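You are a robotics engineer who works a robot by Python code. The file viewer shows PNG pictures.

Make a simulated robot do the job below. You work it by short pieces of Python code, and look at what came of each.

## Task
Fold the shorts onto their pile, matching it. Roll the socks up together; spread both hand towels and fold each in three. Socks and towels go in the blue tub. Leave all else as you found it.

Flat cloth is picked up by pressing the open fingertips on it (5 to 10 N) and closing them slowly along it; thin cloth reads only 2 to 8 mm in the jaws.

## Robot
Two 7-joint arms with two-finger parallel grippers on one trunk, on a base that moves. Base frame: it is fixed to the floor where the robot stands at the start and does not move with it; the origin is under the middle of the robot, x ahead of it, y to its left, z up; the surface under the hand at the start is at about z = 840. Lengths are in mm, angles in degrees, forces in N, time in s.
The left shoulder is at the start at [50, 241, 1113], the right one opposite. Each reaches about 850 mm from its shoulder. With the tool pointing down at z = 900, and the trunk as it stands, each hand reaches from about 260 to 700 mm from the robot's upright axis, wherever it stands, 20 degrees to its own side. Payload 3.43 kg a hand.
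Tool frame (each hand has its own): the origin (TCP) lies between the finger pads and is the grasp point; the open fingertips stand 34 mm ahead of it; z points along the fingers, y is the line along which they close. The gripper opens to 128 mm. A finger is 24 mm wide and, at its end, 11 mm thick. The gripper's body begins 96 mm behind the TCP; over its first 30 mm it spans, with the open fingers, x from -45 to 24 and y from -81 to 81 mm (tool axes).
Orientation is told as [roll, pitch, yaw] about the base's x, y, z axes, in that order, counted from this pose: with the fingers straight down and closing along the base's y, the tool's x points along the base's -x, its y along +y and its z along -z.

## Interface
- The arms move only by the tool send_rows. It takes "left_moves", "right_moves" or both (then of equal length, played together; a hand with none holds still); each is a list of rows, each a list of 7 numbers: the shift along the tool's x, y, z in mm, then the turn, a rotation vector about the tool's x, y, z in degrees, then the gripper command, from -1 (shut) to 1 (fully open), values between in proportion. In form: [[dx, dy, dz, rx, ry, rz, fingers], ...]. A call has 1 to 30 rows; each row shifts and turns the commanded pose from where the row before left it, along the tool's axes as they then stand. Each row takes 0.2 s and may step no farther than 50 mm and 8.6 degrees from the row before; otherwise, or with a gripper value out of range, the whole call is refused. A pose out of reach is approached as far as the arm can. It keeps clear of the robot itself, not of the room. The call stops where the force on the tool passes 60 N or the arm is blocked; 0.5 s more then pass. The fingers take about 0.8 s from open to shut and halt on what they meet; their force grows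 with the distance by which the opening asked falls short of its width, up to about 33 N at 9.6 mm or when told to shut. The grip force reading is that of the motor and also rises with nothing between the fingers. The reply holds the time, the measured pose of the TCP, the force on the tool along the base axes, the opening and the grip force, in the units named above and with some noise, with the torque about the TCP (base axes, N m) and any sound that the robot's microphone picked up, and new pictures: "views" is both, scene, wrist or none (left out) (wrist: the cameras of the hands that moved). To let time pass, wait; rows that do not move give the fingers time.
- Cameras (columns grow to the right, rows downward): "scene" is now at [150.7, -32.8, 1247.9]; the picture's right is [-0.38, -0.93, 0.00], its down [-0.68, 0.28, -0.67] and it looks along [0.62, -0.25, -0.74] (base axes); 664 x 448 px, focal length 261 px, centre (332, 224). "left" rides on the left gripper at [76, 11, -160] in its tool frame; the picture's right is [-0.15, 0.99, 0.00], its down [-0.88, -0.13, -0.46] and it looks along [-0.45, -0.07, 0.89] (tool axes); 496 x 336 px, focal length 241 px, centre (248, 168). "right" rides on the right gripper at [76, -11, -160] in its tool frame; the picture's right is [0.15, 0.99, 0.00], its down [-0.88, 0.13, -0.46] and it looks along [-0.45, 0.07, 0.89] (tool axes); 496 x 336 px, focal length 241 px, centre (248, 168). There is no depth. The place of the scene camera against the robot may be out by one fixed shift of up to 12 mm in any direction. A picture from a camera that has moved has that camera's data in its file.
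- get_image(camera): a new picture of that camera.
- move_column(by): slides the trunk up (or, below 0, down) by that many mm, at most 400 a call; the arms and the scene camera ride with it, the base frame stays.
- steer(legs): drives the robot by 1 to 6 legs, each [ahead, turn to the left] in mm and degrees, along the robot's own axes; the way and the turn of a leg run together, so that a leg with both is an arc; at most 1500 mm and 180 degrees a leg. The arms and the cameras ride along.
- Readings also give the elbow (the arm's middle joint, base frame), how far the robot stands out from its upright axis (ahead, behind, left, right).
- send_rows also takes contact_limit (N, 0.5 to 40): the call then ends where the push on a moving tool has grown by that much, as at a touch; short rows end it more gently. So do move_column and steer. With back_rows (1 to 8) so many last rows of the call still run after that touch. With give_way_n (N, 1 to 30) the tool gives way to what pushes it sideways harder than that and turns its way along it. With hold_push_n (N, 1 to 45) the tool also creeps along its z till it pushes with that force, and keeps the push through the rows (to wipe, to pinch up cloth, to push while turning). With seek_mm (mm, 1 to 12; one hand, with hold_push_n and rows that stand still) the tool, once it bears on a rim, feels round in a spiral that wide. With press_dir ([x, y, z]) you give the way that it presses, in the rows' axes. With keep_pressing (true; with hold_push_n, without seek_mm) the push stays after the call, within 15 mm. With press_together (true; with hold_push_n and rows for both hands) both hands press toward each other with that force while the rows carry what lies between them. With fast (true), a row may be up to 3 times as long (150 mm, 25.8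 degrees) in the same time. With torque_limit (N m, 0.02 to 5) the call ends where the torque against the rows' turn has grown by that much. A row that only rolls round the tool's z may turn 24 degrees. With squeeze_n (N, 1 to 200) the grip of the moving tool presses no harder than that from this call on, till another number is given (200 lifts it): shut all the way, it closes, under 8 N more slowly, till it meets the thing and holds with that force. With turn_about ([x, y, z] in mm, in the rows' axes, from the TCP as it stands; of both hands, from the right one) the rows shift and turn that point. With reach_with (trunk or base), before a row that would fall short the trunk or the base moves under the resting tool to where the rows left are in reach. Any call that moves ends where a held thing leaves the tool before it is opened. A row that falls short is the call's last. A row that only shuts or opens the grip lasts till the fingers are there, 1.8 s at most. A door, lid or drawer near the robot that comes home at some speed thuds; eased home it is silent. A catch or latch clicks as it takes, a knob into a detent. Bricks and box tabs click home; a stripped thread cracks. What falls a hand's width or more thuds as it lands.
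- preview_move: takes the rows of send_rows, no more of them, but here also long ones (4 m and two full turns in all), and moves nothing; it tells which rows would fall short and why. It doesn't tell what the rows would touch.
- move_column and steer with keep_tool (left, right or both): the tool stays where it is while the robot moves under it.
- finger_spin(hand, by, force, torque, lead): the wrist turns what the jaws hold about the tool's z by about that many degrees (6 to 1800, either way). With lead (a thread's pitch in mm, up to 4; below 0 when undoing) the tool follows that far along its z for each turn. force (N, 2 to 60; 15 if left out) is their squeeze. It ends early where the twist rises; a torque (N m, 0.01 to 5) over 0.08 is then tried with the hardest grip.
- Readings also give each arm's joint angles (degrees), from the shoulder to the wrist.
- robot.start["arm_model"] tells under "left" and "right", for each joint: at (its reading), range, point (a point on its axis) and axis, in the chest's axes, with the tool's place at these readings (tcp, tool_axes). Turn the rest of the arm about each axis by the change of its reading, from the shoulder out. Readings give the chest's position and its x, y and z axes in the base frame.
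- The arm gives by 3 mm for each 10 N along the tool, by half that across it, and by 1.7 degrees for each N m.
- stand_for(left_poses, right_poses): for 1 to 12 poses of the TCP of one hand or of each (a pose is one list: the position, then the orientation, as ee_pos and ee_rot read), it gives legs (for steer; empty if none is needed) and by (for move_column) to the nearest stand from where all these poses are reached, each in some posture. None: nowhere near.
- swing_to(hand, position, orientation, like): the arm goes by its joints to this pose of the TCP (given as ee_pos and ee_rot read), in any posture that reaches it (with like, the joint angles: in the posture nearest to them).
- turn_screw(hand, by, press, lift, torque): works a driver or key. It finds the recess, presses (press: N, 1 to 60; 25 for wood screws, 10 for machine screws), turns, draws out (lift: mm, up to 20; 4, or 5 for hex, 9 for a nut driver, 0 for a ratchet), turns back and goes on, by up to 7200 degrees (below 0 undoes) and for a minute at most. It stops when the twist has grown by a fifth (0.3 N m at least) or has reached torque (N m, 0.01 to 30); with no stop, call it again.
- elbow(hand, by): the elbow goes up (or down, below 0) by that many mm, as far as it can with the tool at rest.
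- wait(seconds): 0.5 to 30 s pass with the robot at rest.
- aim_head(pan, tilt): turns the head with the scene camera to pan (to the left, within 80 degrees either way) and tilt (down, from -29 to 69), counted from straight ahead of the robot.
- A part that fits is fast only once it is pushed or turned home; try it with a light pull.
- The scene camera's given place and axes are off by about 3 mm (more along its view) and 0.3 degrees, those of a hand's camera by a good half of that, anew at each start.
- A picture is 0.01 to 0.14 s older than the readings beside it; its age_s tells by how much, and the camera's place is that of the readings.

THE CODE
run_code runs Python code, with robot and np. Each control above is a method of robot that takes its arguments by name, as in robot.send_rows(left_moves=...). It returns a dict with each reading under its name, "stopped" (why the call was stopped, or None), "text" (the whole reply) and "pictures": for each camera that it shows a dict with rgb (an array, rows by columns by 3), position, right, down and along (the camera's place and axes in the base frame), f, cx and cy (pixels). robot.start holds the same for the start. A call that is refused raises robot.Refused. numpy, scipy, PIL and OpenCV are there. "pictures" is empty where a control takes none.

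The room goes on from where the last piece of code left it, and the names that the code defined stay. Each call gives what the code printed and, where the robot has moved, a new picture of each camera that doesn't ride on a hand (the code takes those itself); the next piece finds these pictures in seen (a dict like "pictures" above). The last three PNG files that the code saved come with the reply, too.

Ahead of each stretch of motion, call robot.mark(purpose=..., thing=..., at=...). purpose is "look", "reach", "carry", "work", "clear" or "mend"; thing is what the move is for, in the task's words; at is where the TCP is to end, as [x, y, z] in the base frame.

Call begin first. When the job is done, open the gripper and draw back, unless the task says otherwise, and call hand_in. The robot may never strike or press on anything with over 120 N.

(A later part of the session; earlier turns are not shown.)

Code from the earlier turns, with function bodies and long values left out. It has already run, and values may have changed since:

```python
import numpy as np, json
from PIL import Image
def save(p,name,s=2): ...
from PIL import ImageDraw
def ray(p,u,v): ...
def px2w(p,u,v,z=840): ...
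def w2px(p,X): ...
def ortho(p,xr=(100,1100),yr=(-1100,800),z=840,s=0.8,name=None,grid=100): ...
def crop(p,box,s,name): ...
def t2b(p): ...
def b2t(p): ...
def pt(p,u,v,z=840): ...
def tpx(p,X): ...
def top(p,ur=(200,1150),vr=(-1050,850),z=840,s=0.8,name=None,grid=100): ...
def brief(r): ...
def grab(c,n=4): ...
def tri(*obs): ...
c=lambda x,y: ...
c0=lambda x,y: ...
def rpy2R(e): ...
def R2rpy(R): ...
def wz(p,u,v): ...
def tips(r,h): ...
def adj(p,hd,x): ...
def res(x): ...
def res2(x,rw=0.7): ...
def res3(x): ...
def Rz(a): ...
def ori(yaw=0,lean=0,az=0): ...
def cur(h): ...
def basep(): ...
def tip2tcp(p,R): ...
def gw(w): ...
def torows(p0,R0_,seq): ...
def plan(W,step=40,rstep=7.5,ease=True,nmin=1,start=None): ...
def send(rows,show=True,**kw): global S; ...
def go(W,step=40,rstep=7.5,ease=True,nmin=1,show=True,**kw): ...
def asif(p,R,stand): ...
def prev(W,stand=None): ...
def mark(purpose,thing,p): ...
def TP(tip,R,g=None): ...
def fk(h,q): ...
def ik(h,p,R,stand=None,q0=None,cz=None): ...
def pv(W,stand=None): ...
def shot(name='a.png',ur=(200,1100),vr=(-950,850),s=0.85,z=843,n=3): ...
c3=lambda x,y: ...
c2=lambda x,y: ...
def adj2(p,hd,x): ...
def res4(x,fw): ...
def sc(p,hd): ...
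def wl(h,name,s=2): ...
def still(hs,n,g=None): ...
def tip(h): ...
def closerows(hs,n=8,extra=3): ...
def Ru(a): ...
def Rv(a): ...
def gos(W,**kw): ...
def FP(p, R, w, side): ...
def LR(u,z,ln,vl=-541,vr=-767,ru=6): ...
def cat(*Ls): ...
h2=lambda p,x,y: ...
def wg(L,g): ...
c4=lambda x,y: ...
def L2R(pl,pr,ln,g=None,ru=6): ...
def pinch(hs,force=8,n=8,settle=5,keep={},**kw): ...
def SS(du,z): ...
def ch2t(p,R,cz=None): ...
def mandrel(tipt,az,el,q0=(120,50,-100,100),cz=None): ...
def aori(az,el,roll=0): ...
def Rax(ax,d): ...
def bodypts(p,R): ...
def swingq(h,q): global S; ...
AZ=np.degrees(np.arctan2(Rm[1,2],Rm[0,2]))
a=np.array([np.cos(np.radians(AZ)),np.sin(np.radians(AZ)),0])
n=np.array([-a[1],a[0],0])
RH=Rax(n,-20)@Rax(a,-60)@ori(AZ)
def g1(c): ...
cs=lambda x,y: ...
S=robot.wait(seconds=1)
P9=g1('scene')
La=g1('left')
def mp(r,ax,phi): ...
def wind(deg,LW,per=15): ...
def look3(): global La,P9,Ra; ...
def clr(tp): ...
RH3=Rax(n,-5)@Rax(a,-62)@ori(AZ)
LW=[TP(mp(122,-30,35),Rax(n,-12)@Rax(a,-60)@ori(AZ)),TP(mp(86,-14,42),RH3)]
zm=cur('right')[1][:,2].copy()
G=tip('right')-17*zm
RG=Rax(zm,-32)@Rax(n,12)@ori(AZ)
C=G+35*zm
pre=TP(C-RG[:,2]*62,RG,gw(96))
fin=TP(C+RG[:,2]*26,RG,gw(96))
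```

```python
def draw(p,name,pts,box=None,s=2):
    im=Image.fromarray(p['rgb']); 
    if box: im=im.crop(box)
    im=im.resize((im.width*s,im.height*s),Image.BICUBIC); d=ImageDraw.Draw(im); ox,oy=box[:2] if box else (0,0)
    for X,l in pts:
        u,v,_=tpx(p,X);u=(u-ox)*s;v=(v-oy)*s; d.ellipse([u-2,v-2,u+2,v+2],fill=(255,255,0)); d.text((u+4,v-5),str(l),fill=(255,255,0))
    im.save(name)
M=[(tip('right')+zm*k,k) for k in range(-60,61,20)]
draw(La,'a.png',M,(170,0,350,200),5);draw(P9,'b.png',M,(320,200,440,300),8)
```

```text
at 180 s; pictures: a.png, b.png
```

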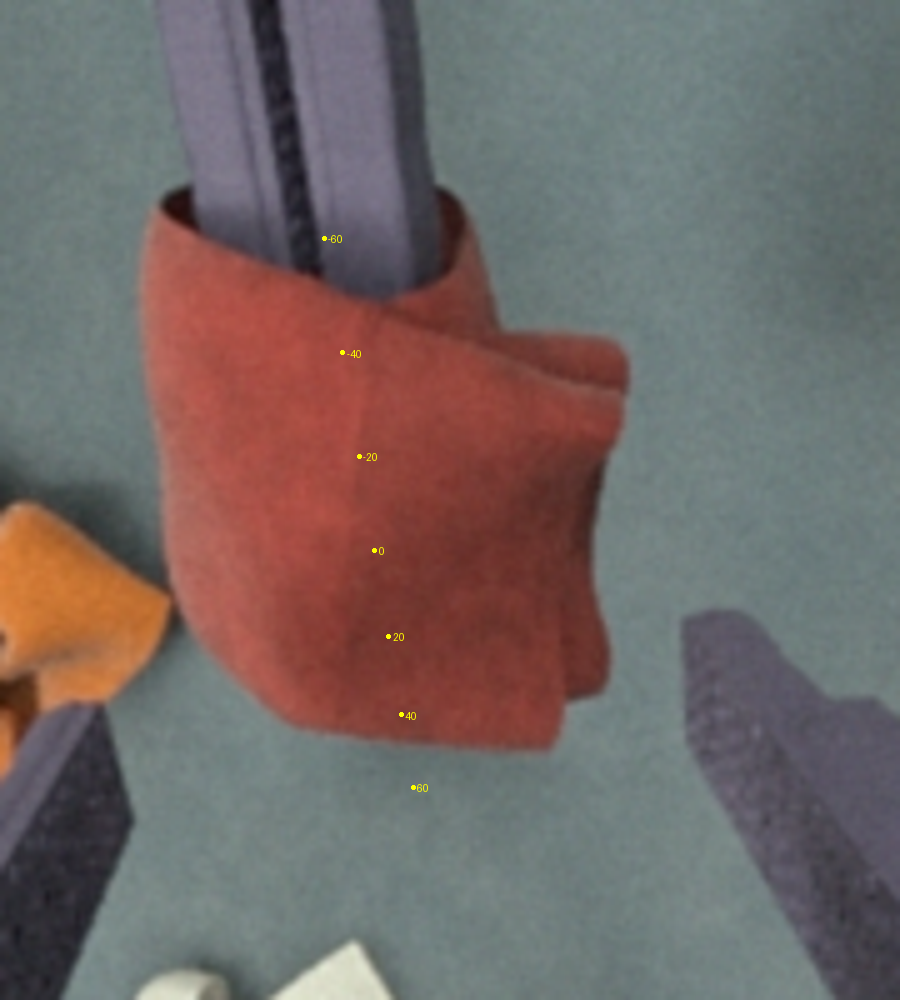

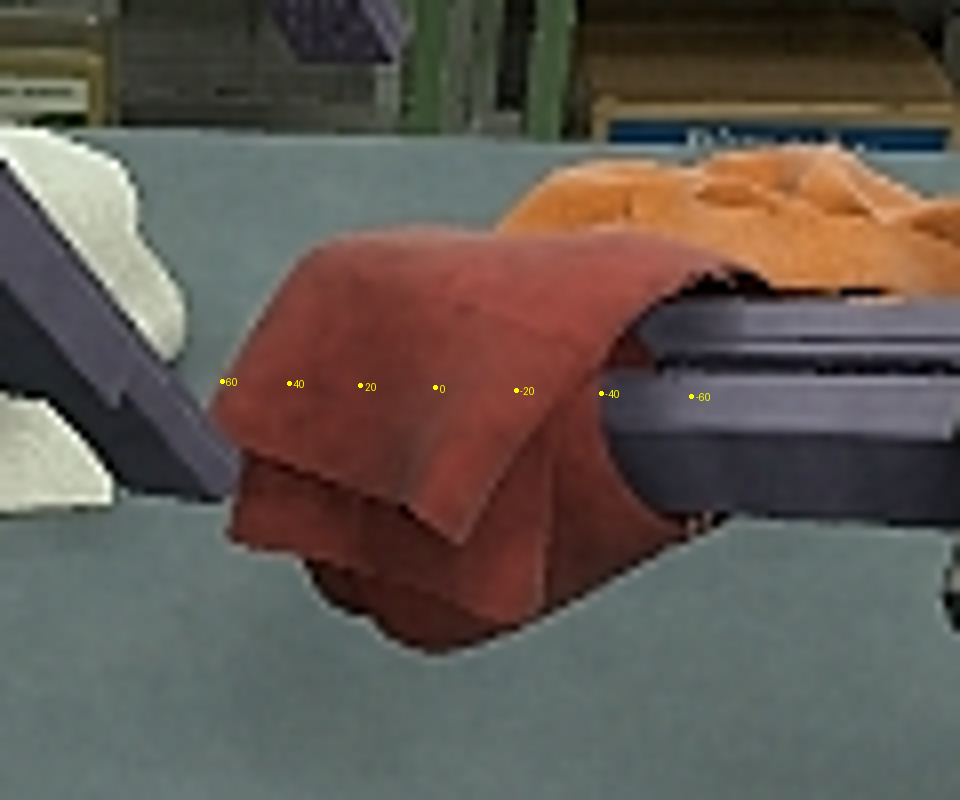

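```python
C=tip('right')+16*zm
fin=TP(C+RG[:,2]*30+RG[:,1]*2,RG,gw(104))
mark('reach','socks',fin[0])
gos({'left':[TP(C-RG[:,2]*30+RG[:,1]*4,RG,gw(104)),fin]},step=22,show=False)
send({'left':[[0,0,0,0,0,0,gw(50)],[0,0,0,0,0,0,-1],[0,0,0,0,0,0,-1]]},squeeze_n=16)
look3()
```

```text
t 186.2 stopped None
left [ 545.6  427.4 1016.3] [-30.5, 13.5, 43.7] F [7.9, 3.3, 0.2] w 22.1 gf 9.9 q [96.7, 16.8, -80.5, 83.7, -93.3, 70.0, -49.3] elb [ 315.  779. 1150.]
right [ 516.7  380.6 1030. ] [36.8, 64.0, -101.9] F [-5.5, -2.5, 0.3] w 3.9 gf 33.2 q [125.5, 57.5, -132.3, 119.6, 91.2, -2.2, 173.5] elb [ 227.  -36. 1204.]
base [-12. 439.] 4.3 chest z 1111.2
  >> left joints allow a turn about the tool's z of: [120.0, -220.0]
  >> stops so far: 1
at 187 s; pictures: scene, a.png, b.png, c.png
```

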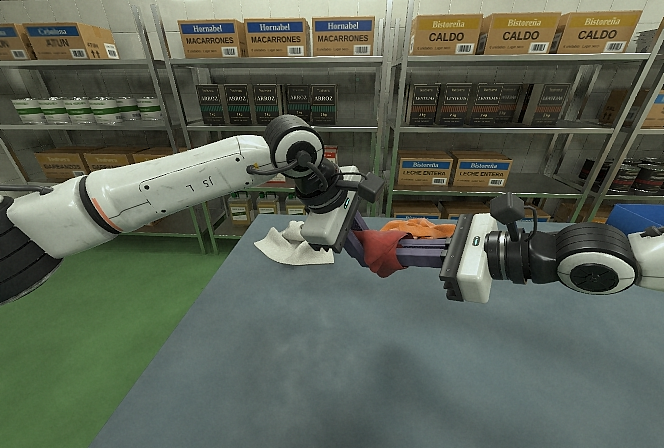

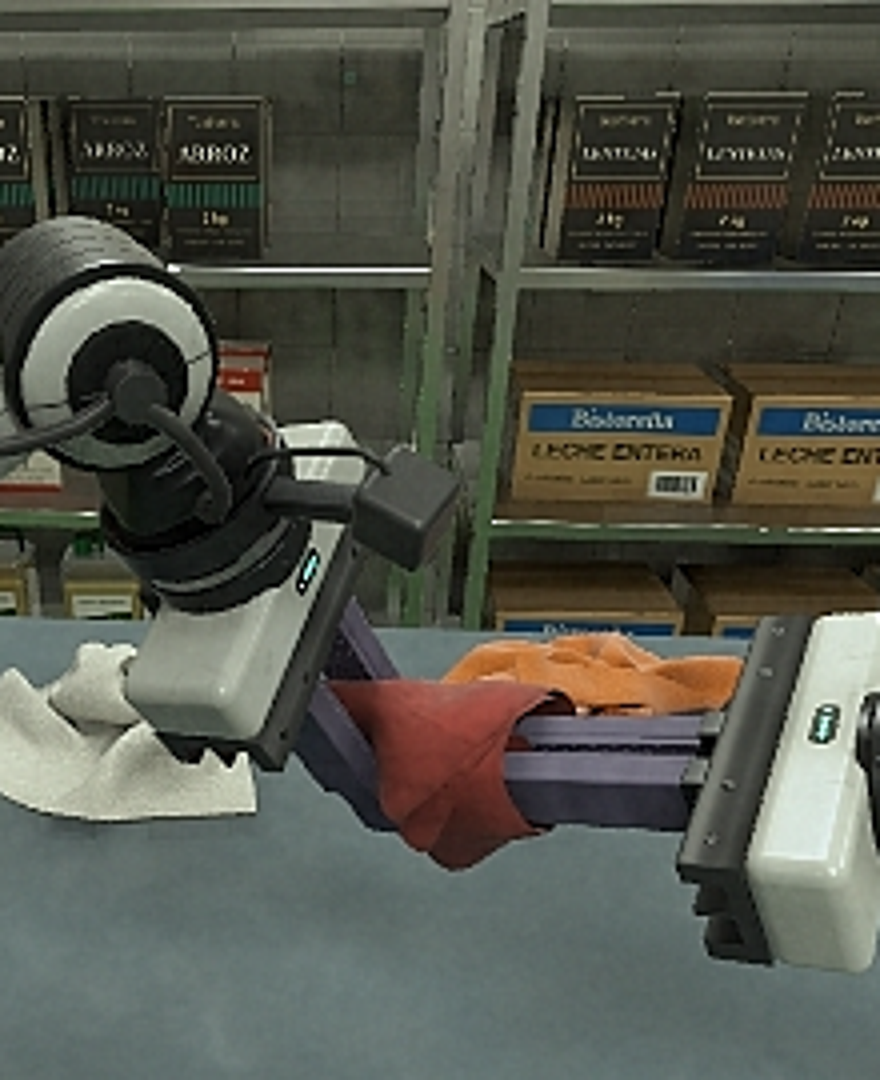

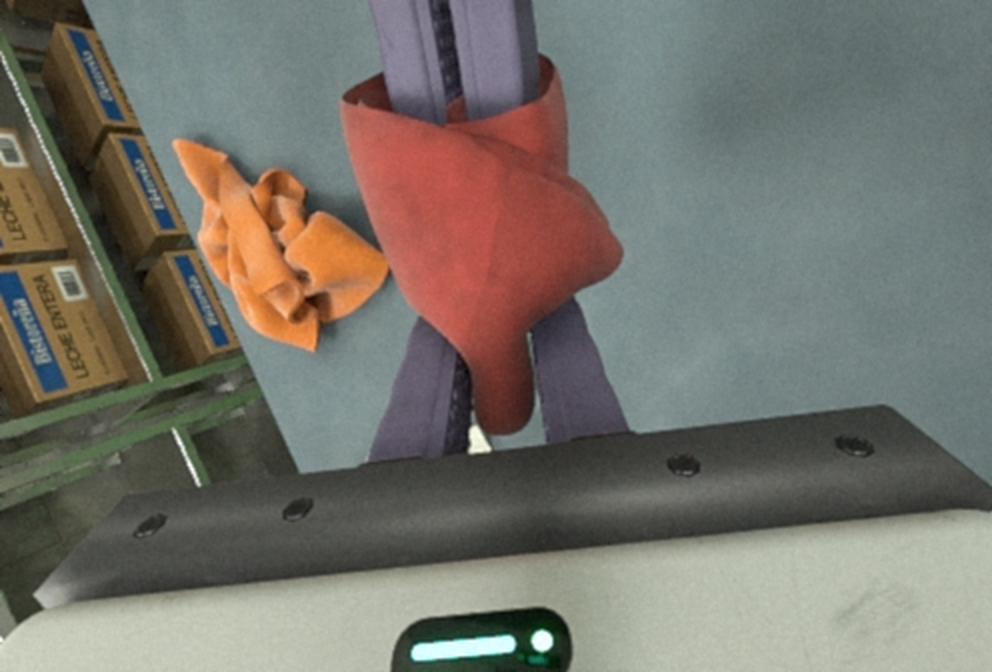

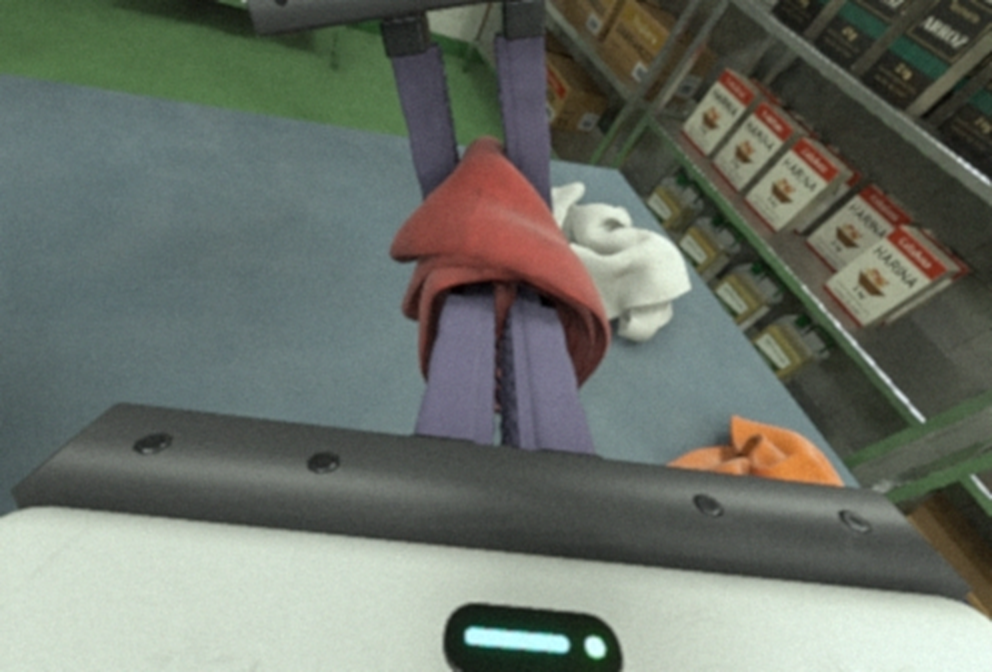

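```python
mark('clear','socks',cur('right')[0]-zm*85)
print(robot.preview_move(right_moves=[[0,0,-85,0,0,0,0]])['text'])
send({'right':[[0,0,0,0,0,0,gw(12)]]})
send({'right':[[0,0,-6,0,0,0,gw(12)]]*5})
look3()
```

```text
every row is in reach
t 188.0 stopped None
left [ 545.5  427.4 1016.2] [-30.8, 13.5, 43.6] F [7.3, 4.5, -1.1] w 14.3 gf 14.3 q [96.6, 16.9, -80.5, 84.0, -93.5, 69.7, -49.2] elb [ 314.  780. 1149.]
right [ 517.1  380.3 1030.5] [36.5, 63.9, -102.0] F [-5.7, -3.7, -0.2] w 9.9 gf 0.0 q [124.9, 57.8, -131.5, 119.4, 97.5, -2.9, 167.0] elb [ 227.  -37. 1202.]
base [-12. 439.] 4.3 chest z 1111.4
  >> right joints allow a turn about the tool's z of: [70.0, -360.0]
  >> stops so far: 1
t 189.4 stopped None
left [ 541.1  421.3 1017.9] [-30.8, 13.6, 43.3] F [-2.0, -3.7, 2.4] w 12.0 gf 13.5 q [96.9, 16.4, -80.5, 84.4, -93.4, 69.8, -48.5] elb [ 314.  777. 1151.]
right [ 504.2  359.6 1040.3] [36.6, 63.8, -101.8] F [4.2, 4.9, -2.1] w 11.2 gf 0.1 q [119.3, 66.2, -121.4, 121.8, 104.6, -11.3, 156.2] elb [ 203.  -61. 1171.]
base [-12. 439.] 4.3 chest z 1111.1
  >> right joints allow a turn about the tool's z of: [70.0, -330.0]
  >> stops so far: 1
at 190 s; pictures: scene, a.png, b.png, c.png
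```

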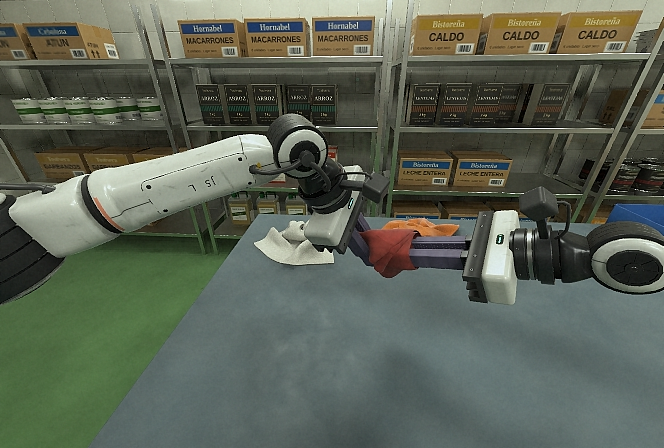

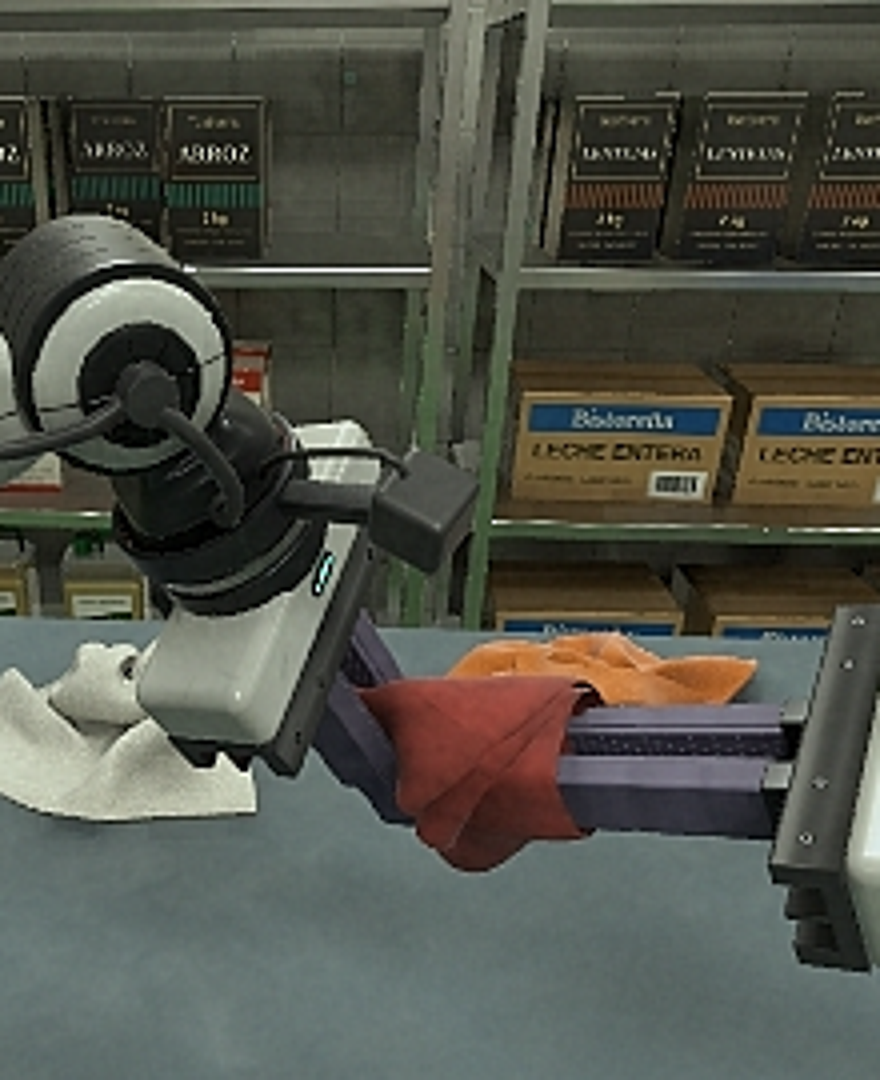

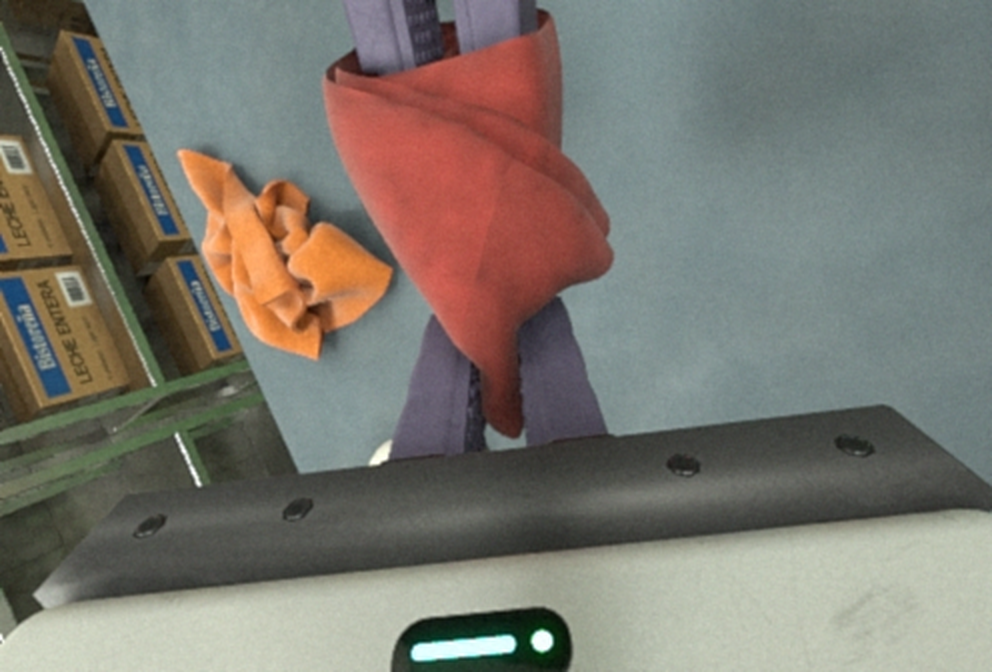

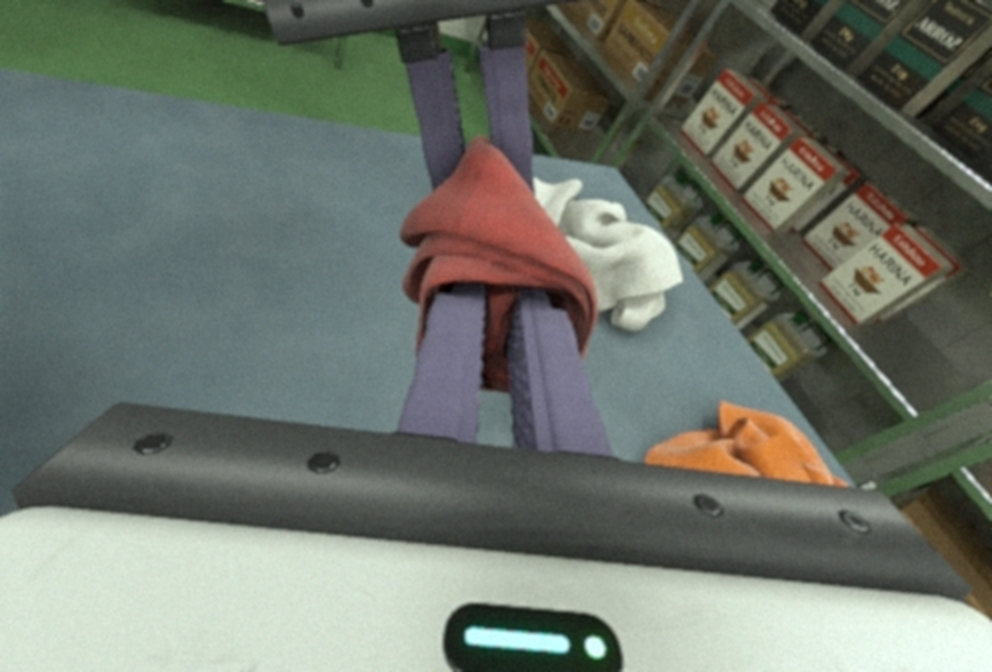

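```python
send({'left':[[0,0,0,0,0,0,-1]]},squeeze_n=30,show=False)
send({'right':[[0,0,0,0,0,0,gw(7)]]})
send({'right':[[0,0,-3,0,0,-6,gw(7)]]*4})
look3()
```

```text
t 191.3 stopped None
left [ 541.4  422.1 1017.6] [-30.8, 13.7, 43.0] F [-0.3, -2.9, 1.7] w 10.1 gf 32.2 q [96.8, 16.5, -80.4, 84.4, -93.3, 69.8, -48.9] elb [ 314.  778. 1150.]
right [ 503.7  359.5 1040.6] [36.9, 64.0, -101.5] F [2.8, 3.8, -2.2] w 6.5 gf 0.9 q [119.1, 66.4, -121.3, 121.9, 104.8, -11.1, 155.9] elb [ 202.  -61. 1170.]
base [-12. 439.] 4.3 chest z 1111.1
  >> right joints allow a turn about the tool's z of: [70.0, -330.0]
  >> stops so far: 1
t 192.6 stopped None
left [ 542.   423.8 1016.7] [-30.8, 13.5, 43.1] F [0.6, -1.3, 1.4] w 10.1 gf 31.9 q [96.7, 16.7, -80.5, 84.4, -93.4, 69.8, -49.0] elb [ 315.  779. 1150.]
right [ 498.3  348.3 1045.7] [60.3, 45.7, -74.1] F [4.3, 2.7, -1.1] w 6.2 gf 0.9 q [115.7, 70.1, -116.0, 123.2, 103.5, -14.4, 132.1] elb [ 190.  -71. 1156.]
base [-12. 439.] 4.3 chest z 1111.1
  >> right joints allow a turn about the tool's z of: [90.0, -300.0]
  >> stops so far: 1
at 193 s; pictures: scene, a.png, b.png, c.png
```

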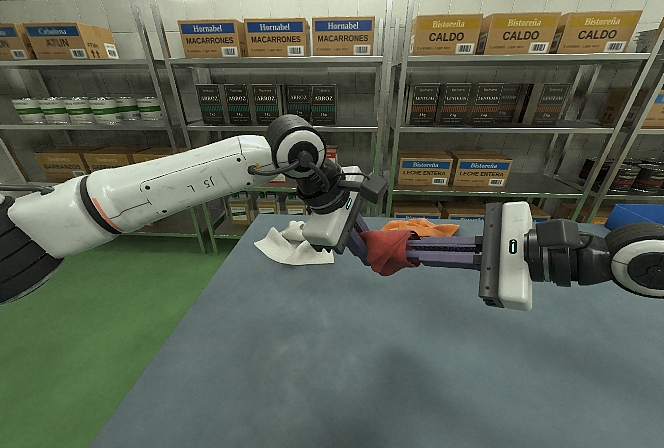

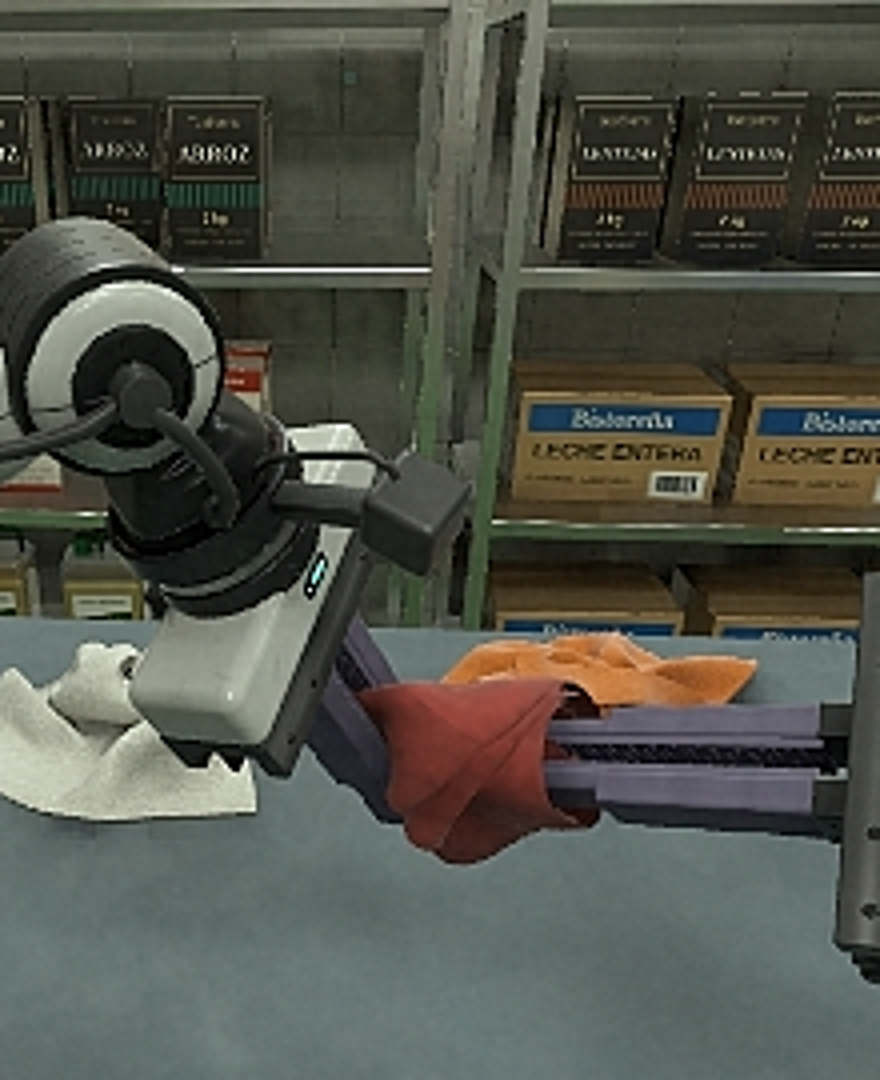

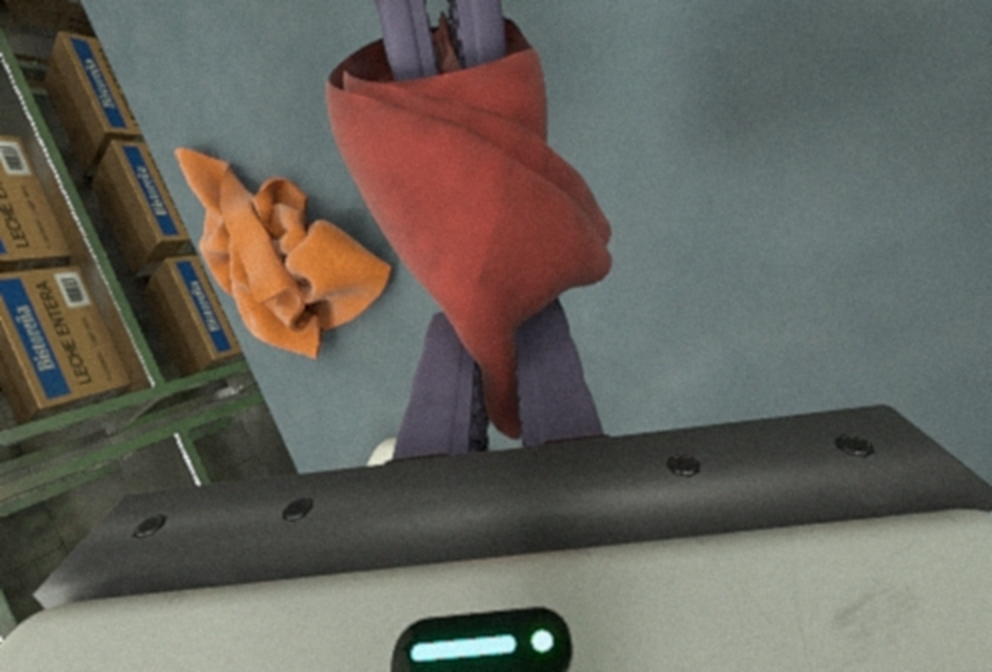

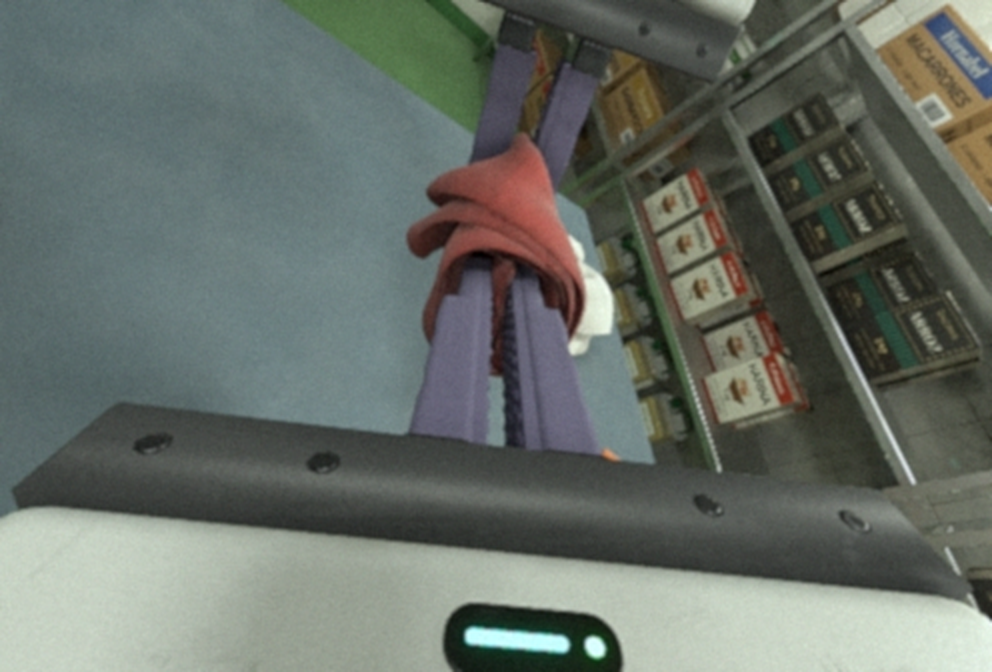

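```python
send({'right':[[0,0,0,0,0,0,gw(14)]]},show=False)
send({'right':[[0,0,-6,0,0,0,gw(14)]]*4+[[0,0,-12,0,0,0,gw(14)]]*3})
look3()
```

```text
t 195.1 stopped None
left [ 542.   424.1 1016.6] [-30.8, 13.5, 43.1] F [0.9, -1.1, 0.8] w 10.1 gf 32.5 q [96.7, 16.7, -80.5, 84.4, -93.3, 69.8, -49.1] elb [ 315.  779. 1150.]
right [ 466.4  300.9 1066.5] [60.3, 45.7, -74.1] F [2.6, 0.8, 0.0] w 14.3 gf 0.2 q [115.8, 83.0, -109.3, 127.4, 116.0, -24.9, 118.6] elb [ 132.  -95. 1130.]
base [-12. 439.] 4.3 chest z 1111.1
  >> right joints allow a turn about the tool's z of: [50.0, -290.0]
  >> stops so far: 1
at 196 s; pictures: scene, a.png, b.png, c.png
```

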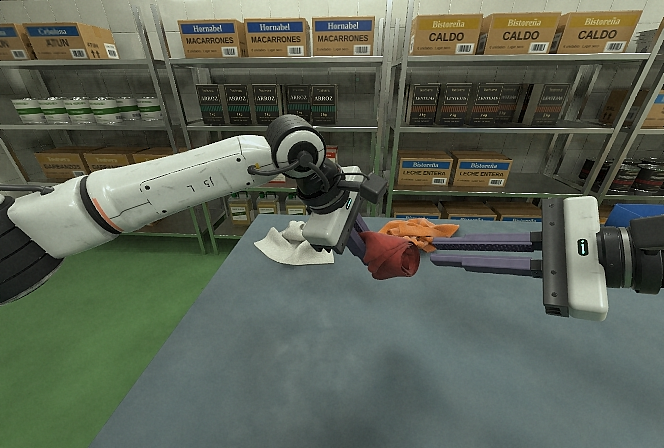

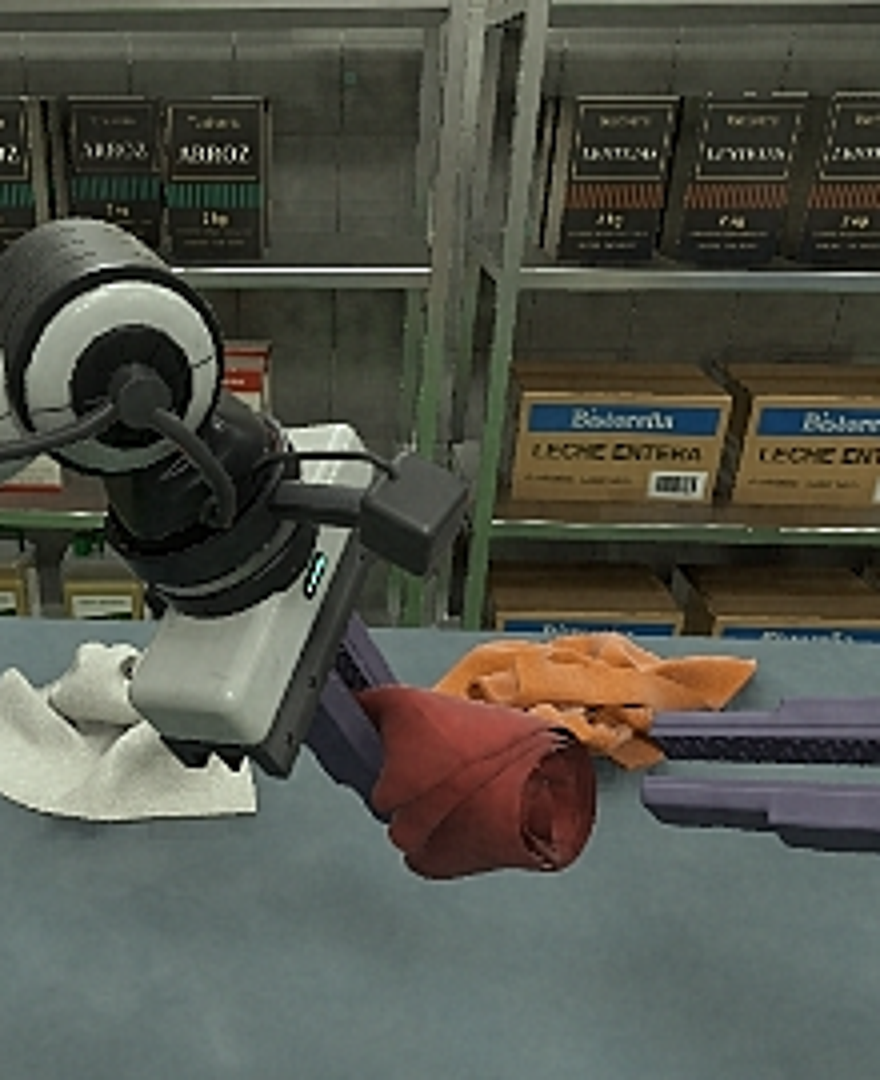

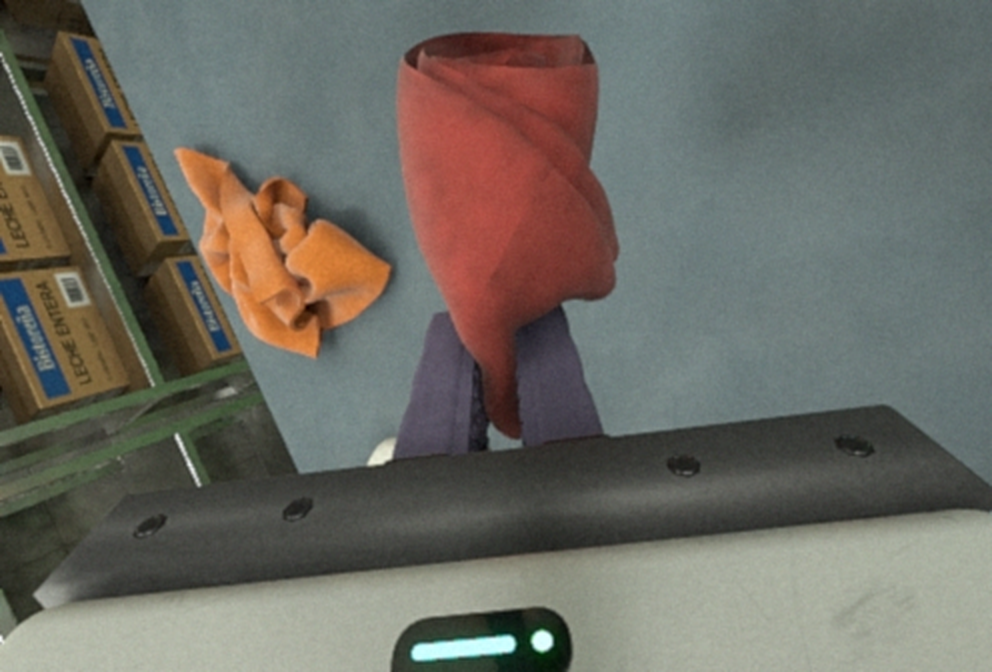

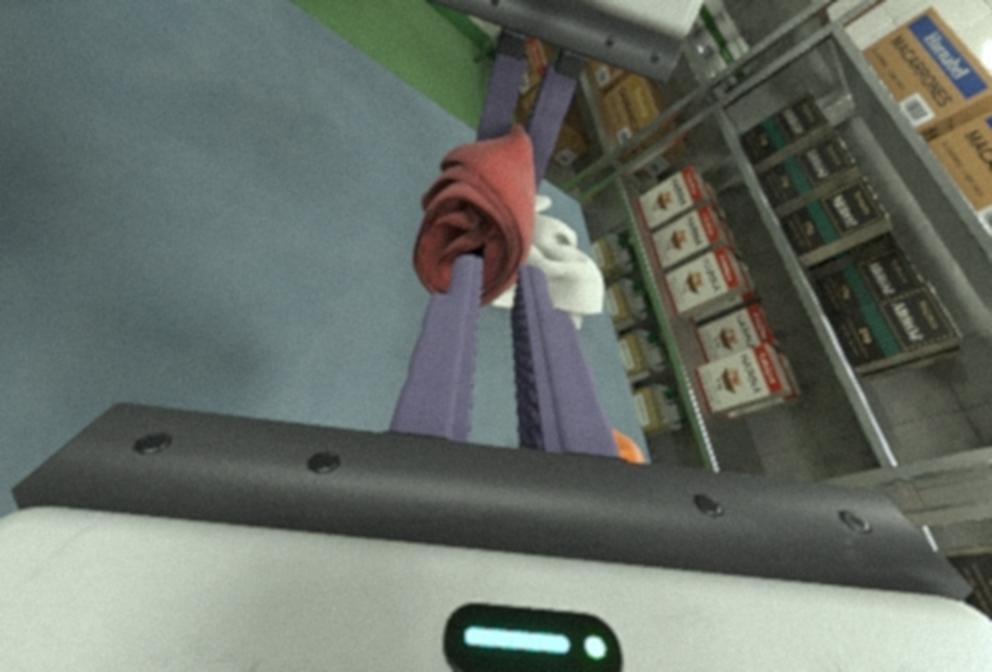

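```python
qn=np.array([108,48,-92,100,-73,97,-120.])
q0=np.array(S['right_joint angles'])
for t in np.linspace(0,1,7):
    p,R=ch2t(*fk('right',q0+(qn-q0)*t)[:2]); print(p.round(),bodypts(p,R)[:,2].min().round())
st=(28,-640,-58)
RS=Ru(-25)@ori(0,0,0)
Wt={'left':[TP([740,-820,1010],RS),TP([795,-865,940],RS),TP([795,-865,856],RS)]}
print(pv(Wt,st))
```

```text
[ 466.  298. 1067.] 1007.0
[ 526.  302. 1159.] 1060.0
[ 496.  346. 1237.] 1094.0
[ 419.  396. 1232.] 1116.0
[ 366.  405. 1143.] 1082.0
[ 382.  351. 1039.] 1005.0
[453. 253. 996.] 959.0
every row is in reach
at 197 s; pictures: scene
```

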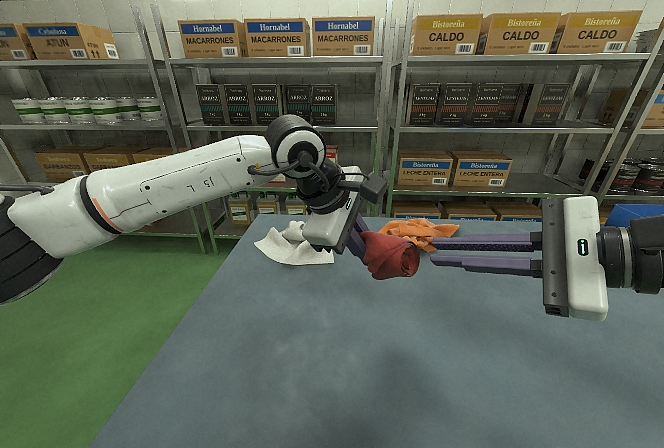

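```python
a_=asif(*TP([715,-830,1010],RS)[:2],st)
mark('carry','socks',tip2tcp([795,-865,856],RS))
gos({'left':[(a_[0],a_[1],-1)]},step=40)
try: swingq('right',qn)
except robot.Refused as e: print('refused',e)
La=wl('left','b.png')
```

```text
t 200.1 stopped None
left [ 461.2  965.4 1041.7] [-25.2, 0.0, 43.7] F [-2.3, -0.6, -1.1] w 10.1 gf 32.2 q [99.5, 74.3, -74.8, 77.7, -81.1, 91.8, -115.9] elb [  98.  986. 1133.]
right [ 467.5  301.  1066.4] [60.2, 45.7, -74.1] F [1.4, 0.5, 0.2] w 14.3 gf 0.0 q [115.7, 82.8, -109.3, 127.1, 116.2, -24.9, 118.5] elb [ 132.  -94. 1130.]
base [-12. 439.] 4.3 chest z 1110.9
  >> left joints allow a turn about the tool's z of: [50.0, -280.0]
  >> stops so far: 1
t 205.4 stopped None
left [ 461.2  965.  1041.7] [-25.2, 0.0, 43.7] F [1.8, -0.1, -1.7] w 10.4 gf 32.7 q [99.4, 74.3, -74.8, 77.8, -81.0, 91.7, -115.8] elb [  98.  986. 1133.]
right [453.3 253.9 995.7] [3.3, 1.5, -21.0] F [-1.0, 0.5, -0.3] w 14.3 gf 0.0 q [106.8, 48.4, -90.4, 100.1, -73.7, 97.9, -120.3] elb [ 282.    3. 1175.]
base [-12. 439.] 4.3 chest z 1111.1
  >> stops so far: 1
at 206 s; pictures: scene, b.png
```

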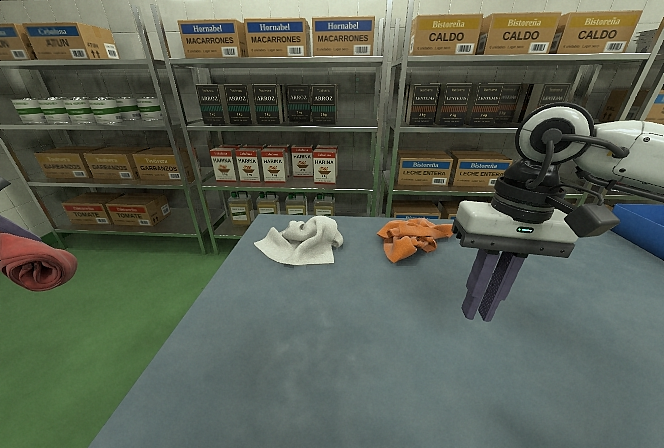

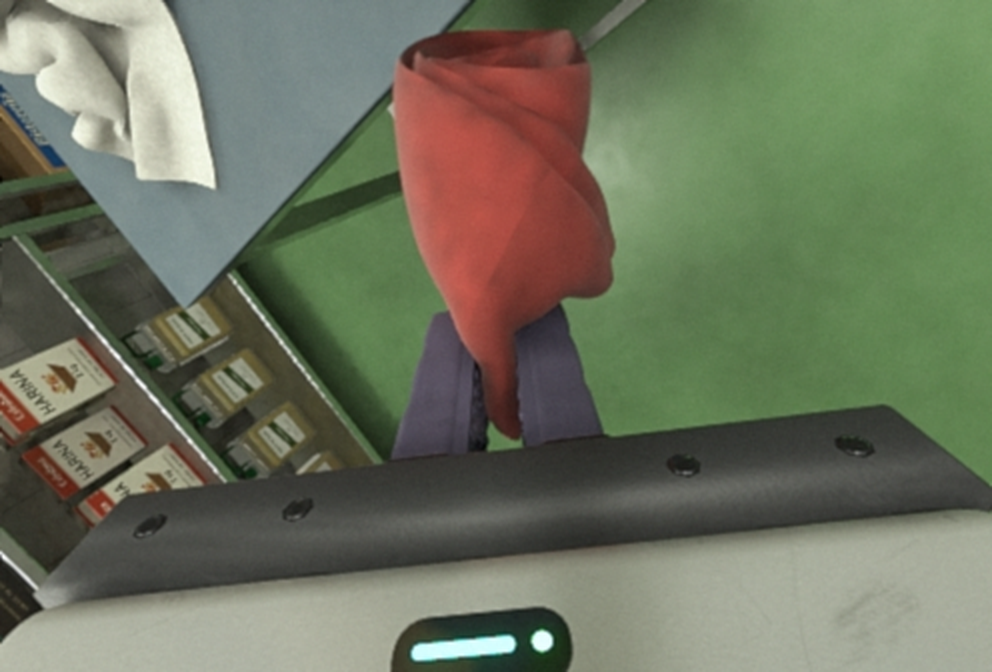

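```python
def wrap(a): return (a+180)%360-180
def drive(u,v,hd,back=False):
    global S
    b,h0=basep(); d=np.array([u,v])-b[:2]; bear=np.degrees(np.arctan2(d[1],d[0]))+(180 if back else 0)
    t=wrap(bear-h0)
    if abs(t)>2:
        S=robot.steer(legs=[[0,float(t*1.02)]])
        if S['stopped']: brief(S); return
    b,h0=basep(); d=np.array([u,v])-b[:2]; e=wrap(np.degrees(np.arctan2(d[1],d[0]))+(180 if back else 0)-h0)
    L=float(np.linalg.norm(d))*(-1 if back else 1); t2=wrap(hd-(h0+2*e))
    S=robot.steer(legs=[[L*1.01,float(2*e)]]+([[0,float(t2*1.02)]] if abs(t2)>1 else [])); brief(S)
robot.aim_head(pan=35,tilt=42)
drive(25,-640,-58)
P10=shot('b.png',ur=(250,1050),vr=(-1050,-300),s=1.2,z=843);save(P10,'a.png');La=wl('left','c.png')
```

```text
t 219.0 stopped None
left [ 676.3 -861.  1040.8] [-25.0, -0.6, -19.9] F [-1.2, -0.2, 0.5] w 9.6 gf 29.9 q [99.2, 74.6, -74.7, 78.7, -81.5, 91.5, -115.6] elb [ 535. -526. 1132.]
right [   36.9 -1171.5   995.7] [3.4, 1.5, -84.5] F [-0.2, 0.2, 1.1] w 14.3 gf 0.1 q [106.7, 48.6, -90.2, 100.3, -73.7, 97.9, -120.2] elb [ -264. -1130.  1174.]
base [   1. -674.] -59.4 chest z 1111.1
  >> stops so far: 1
at 219 s; pictures: scene, b.png, a.png, c.png
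```

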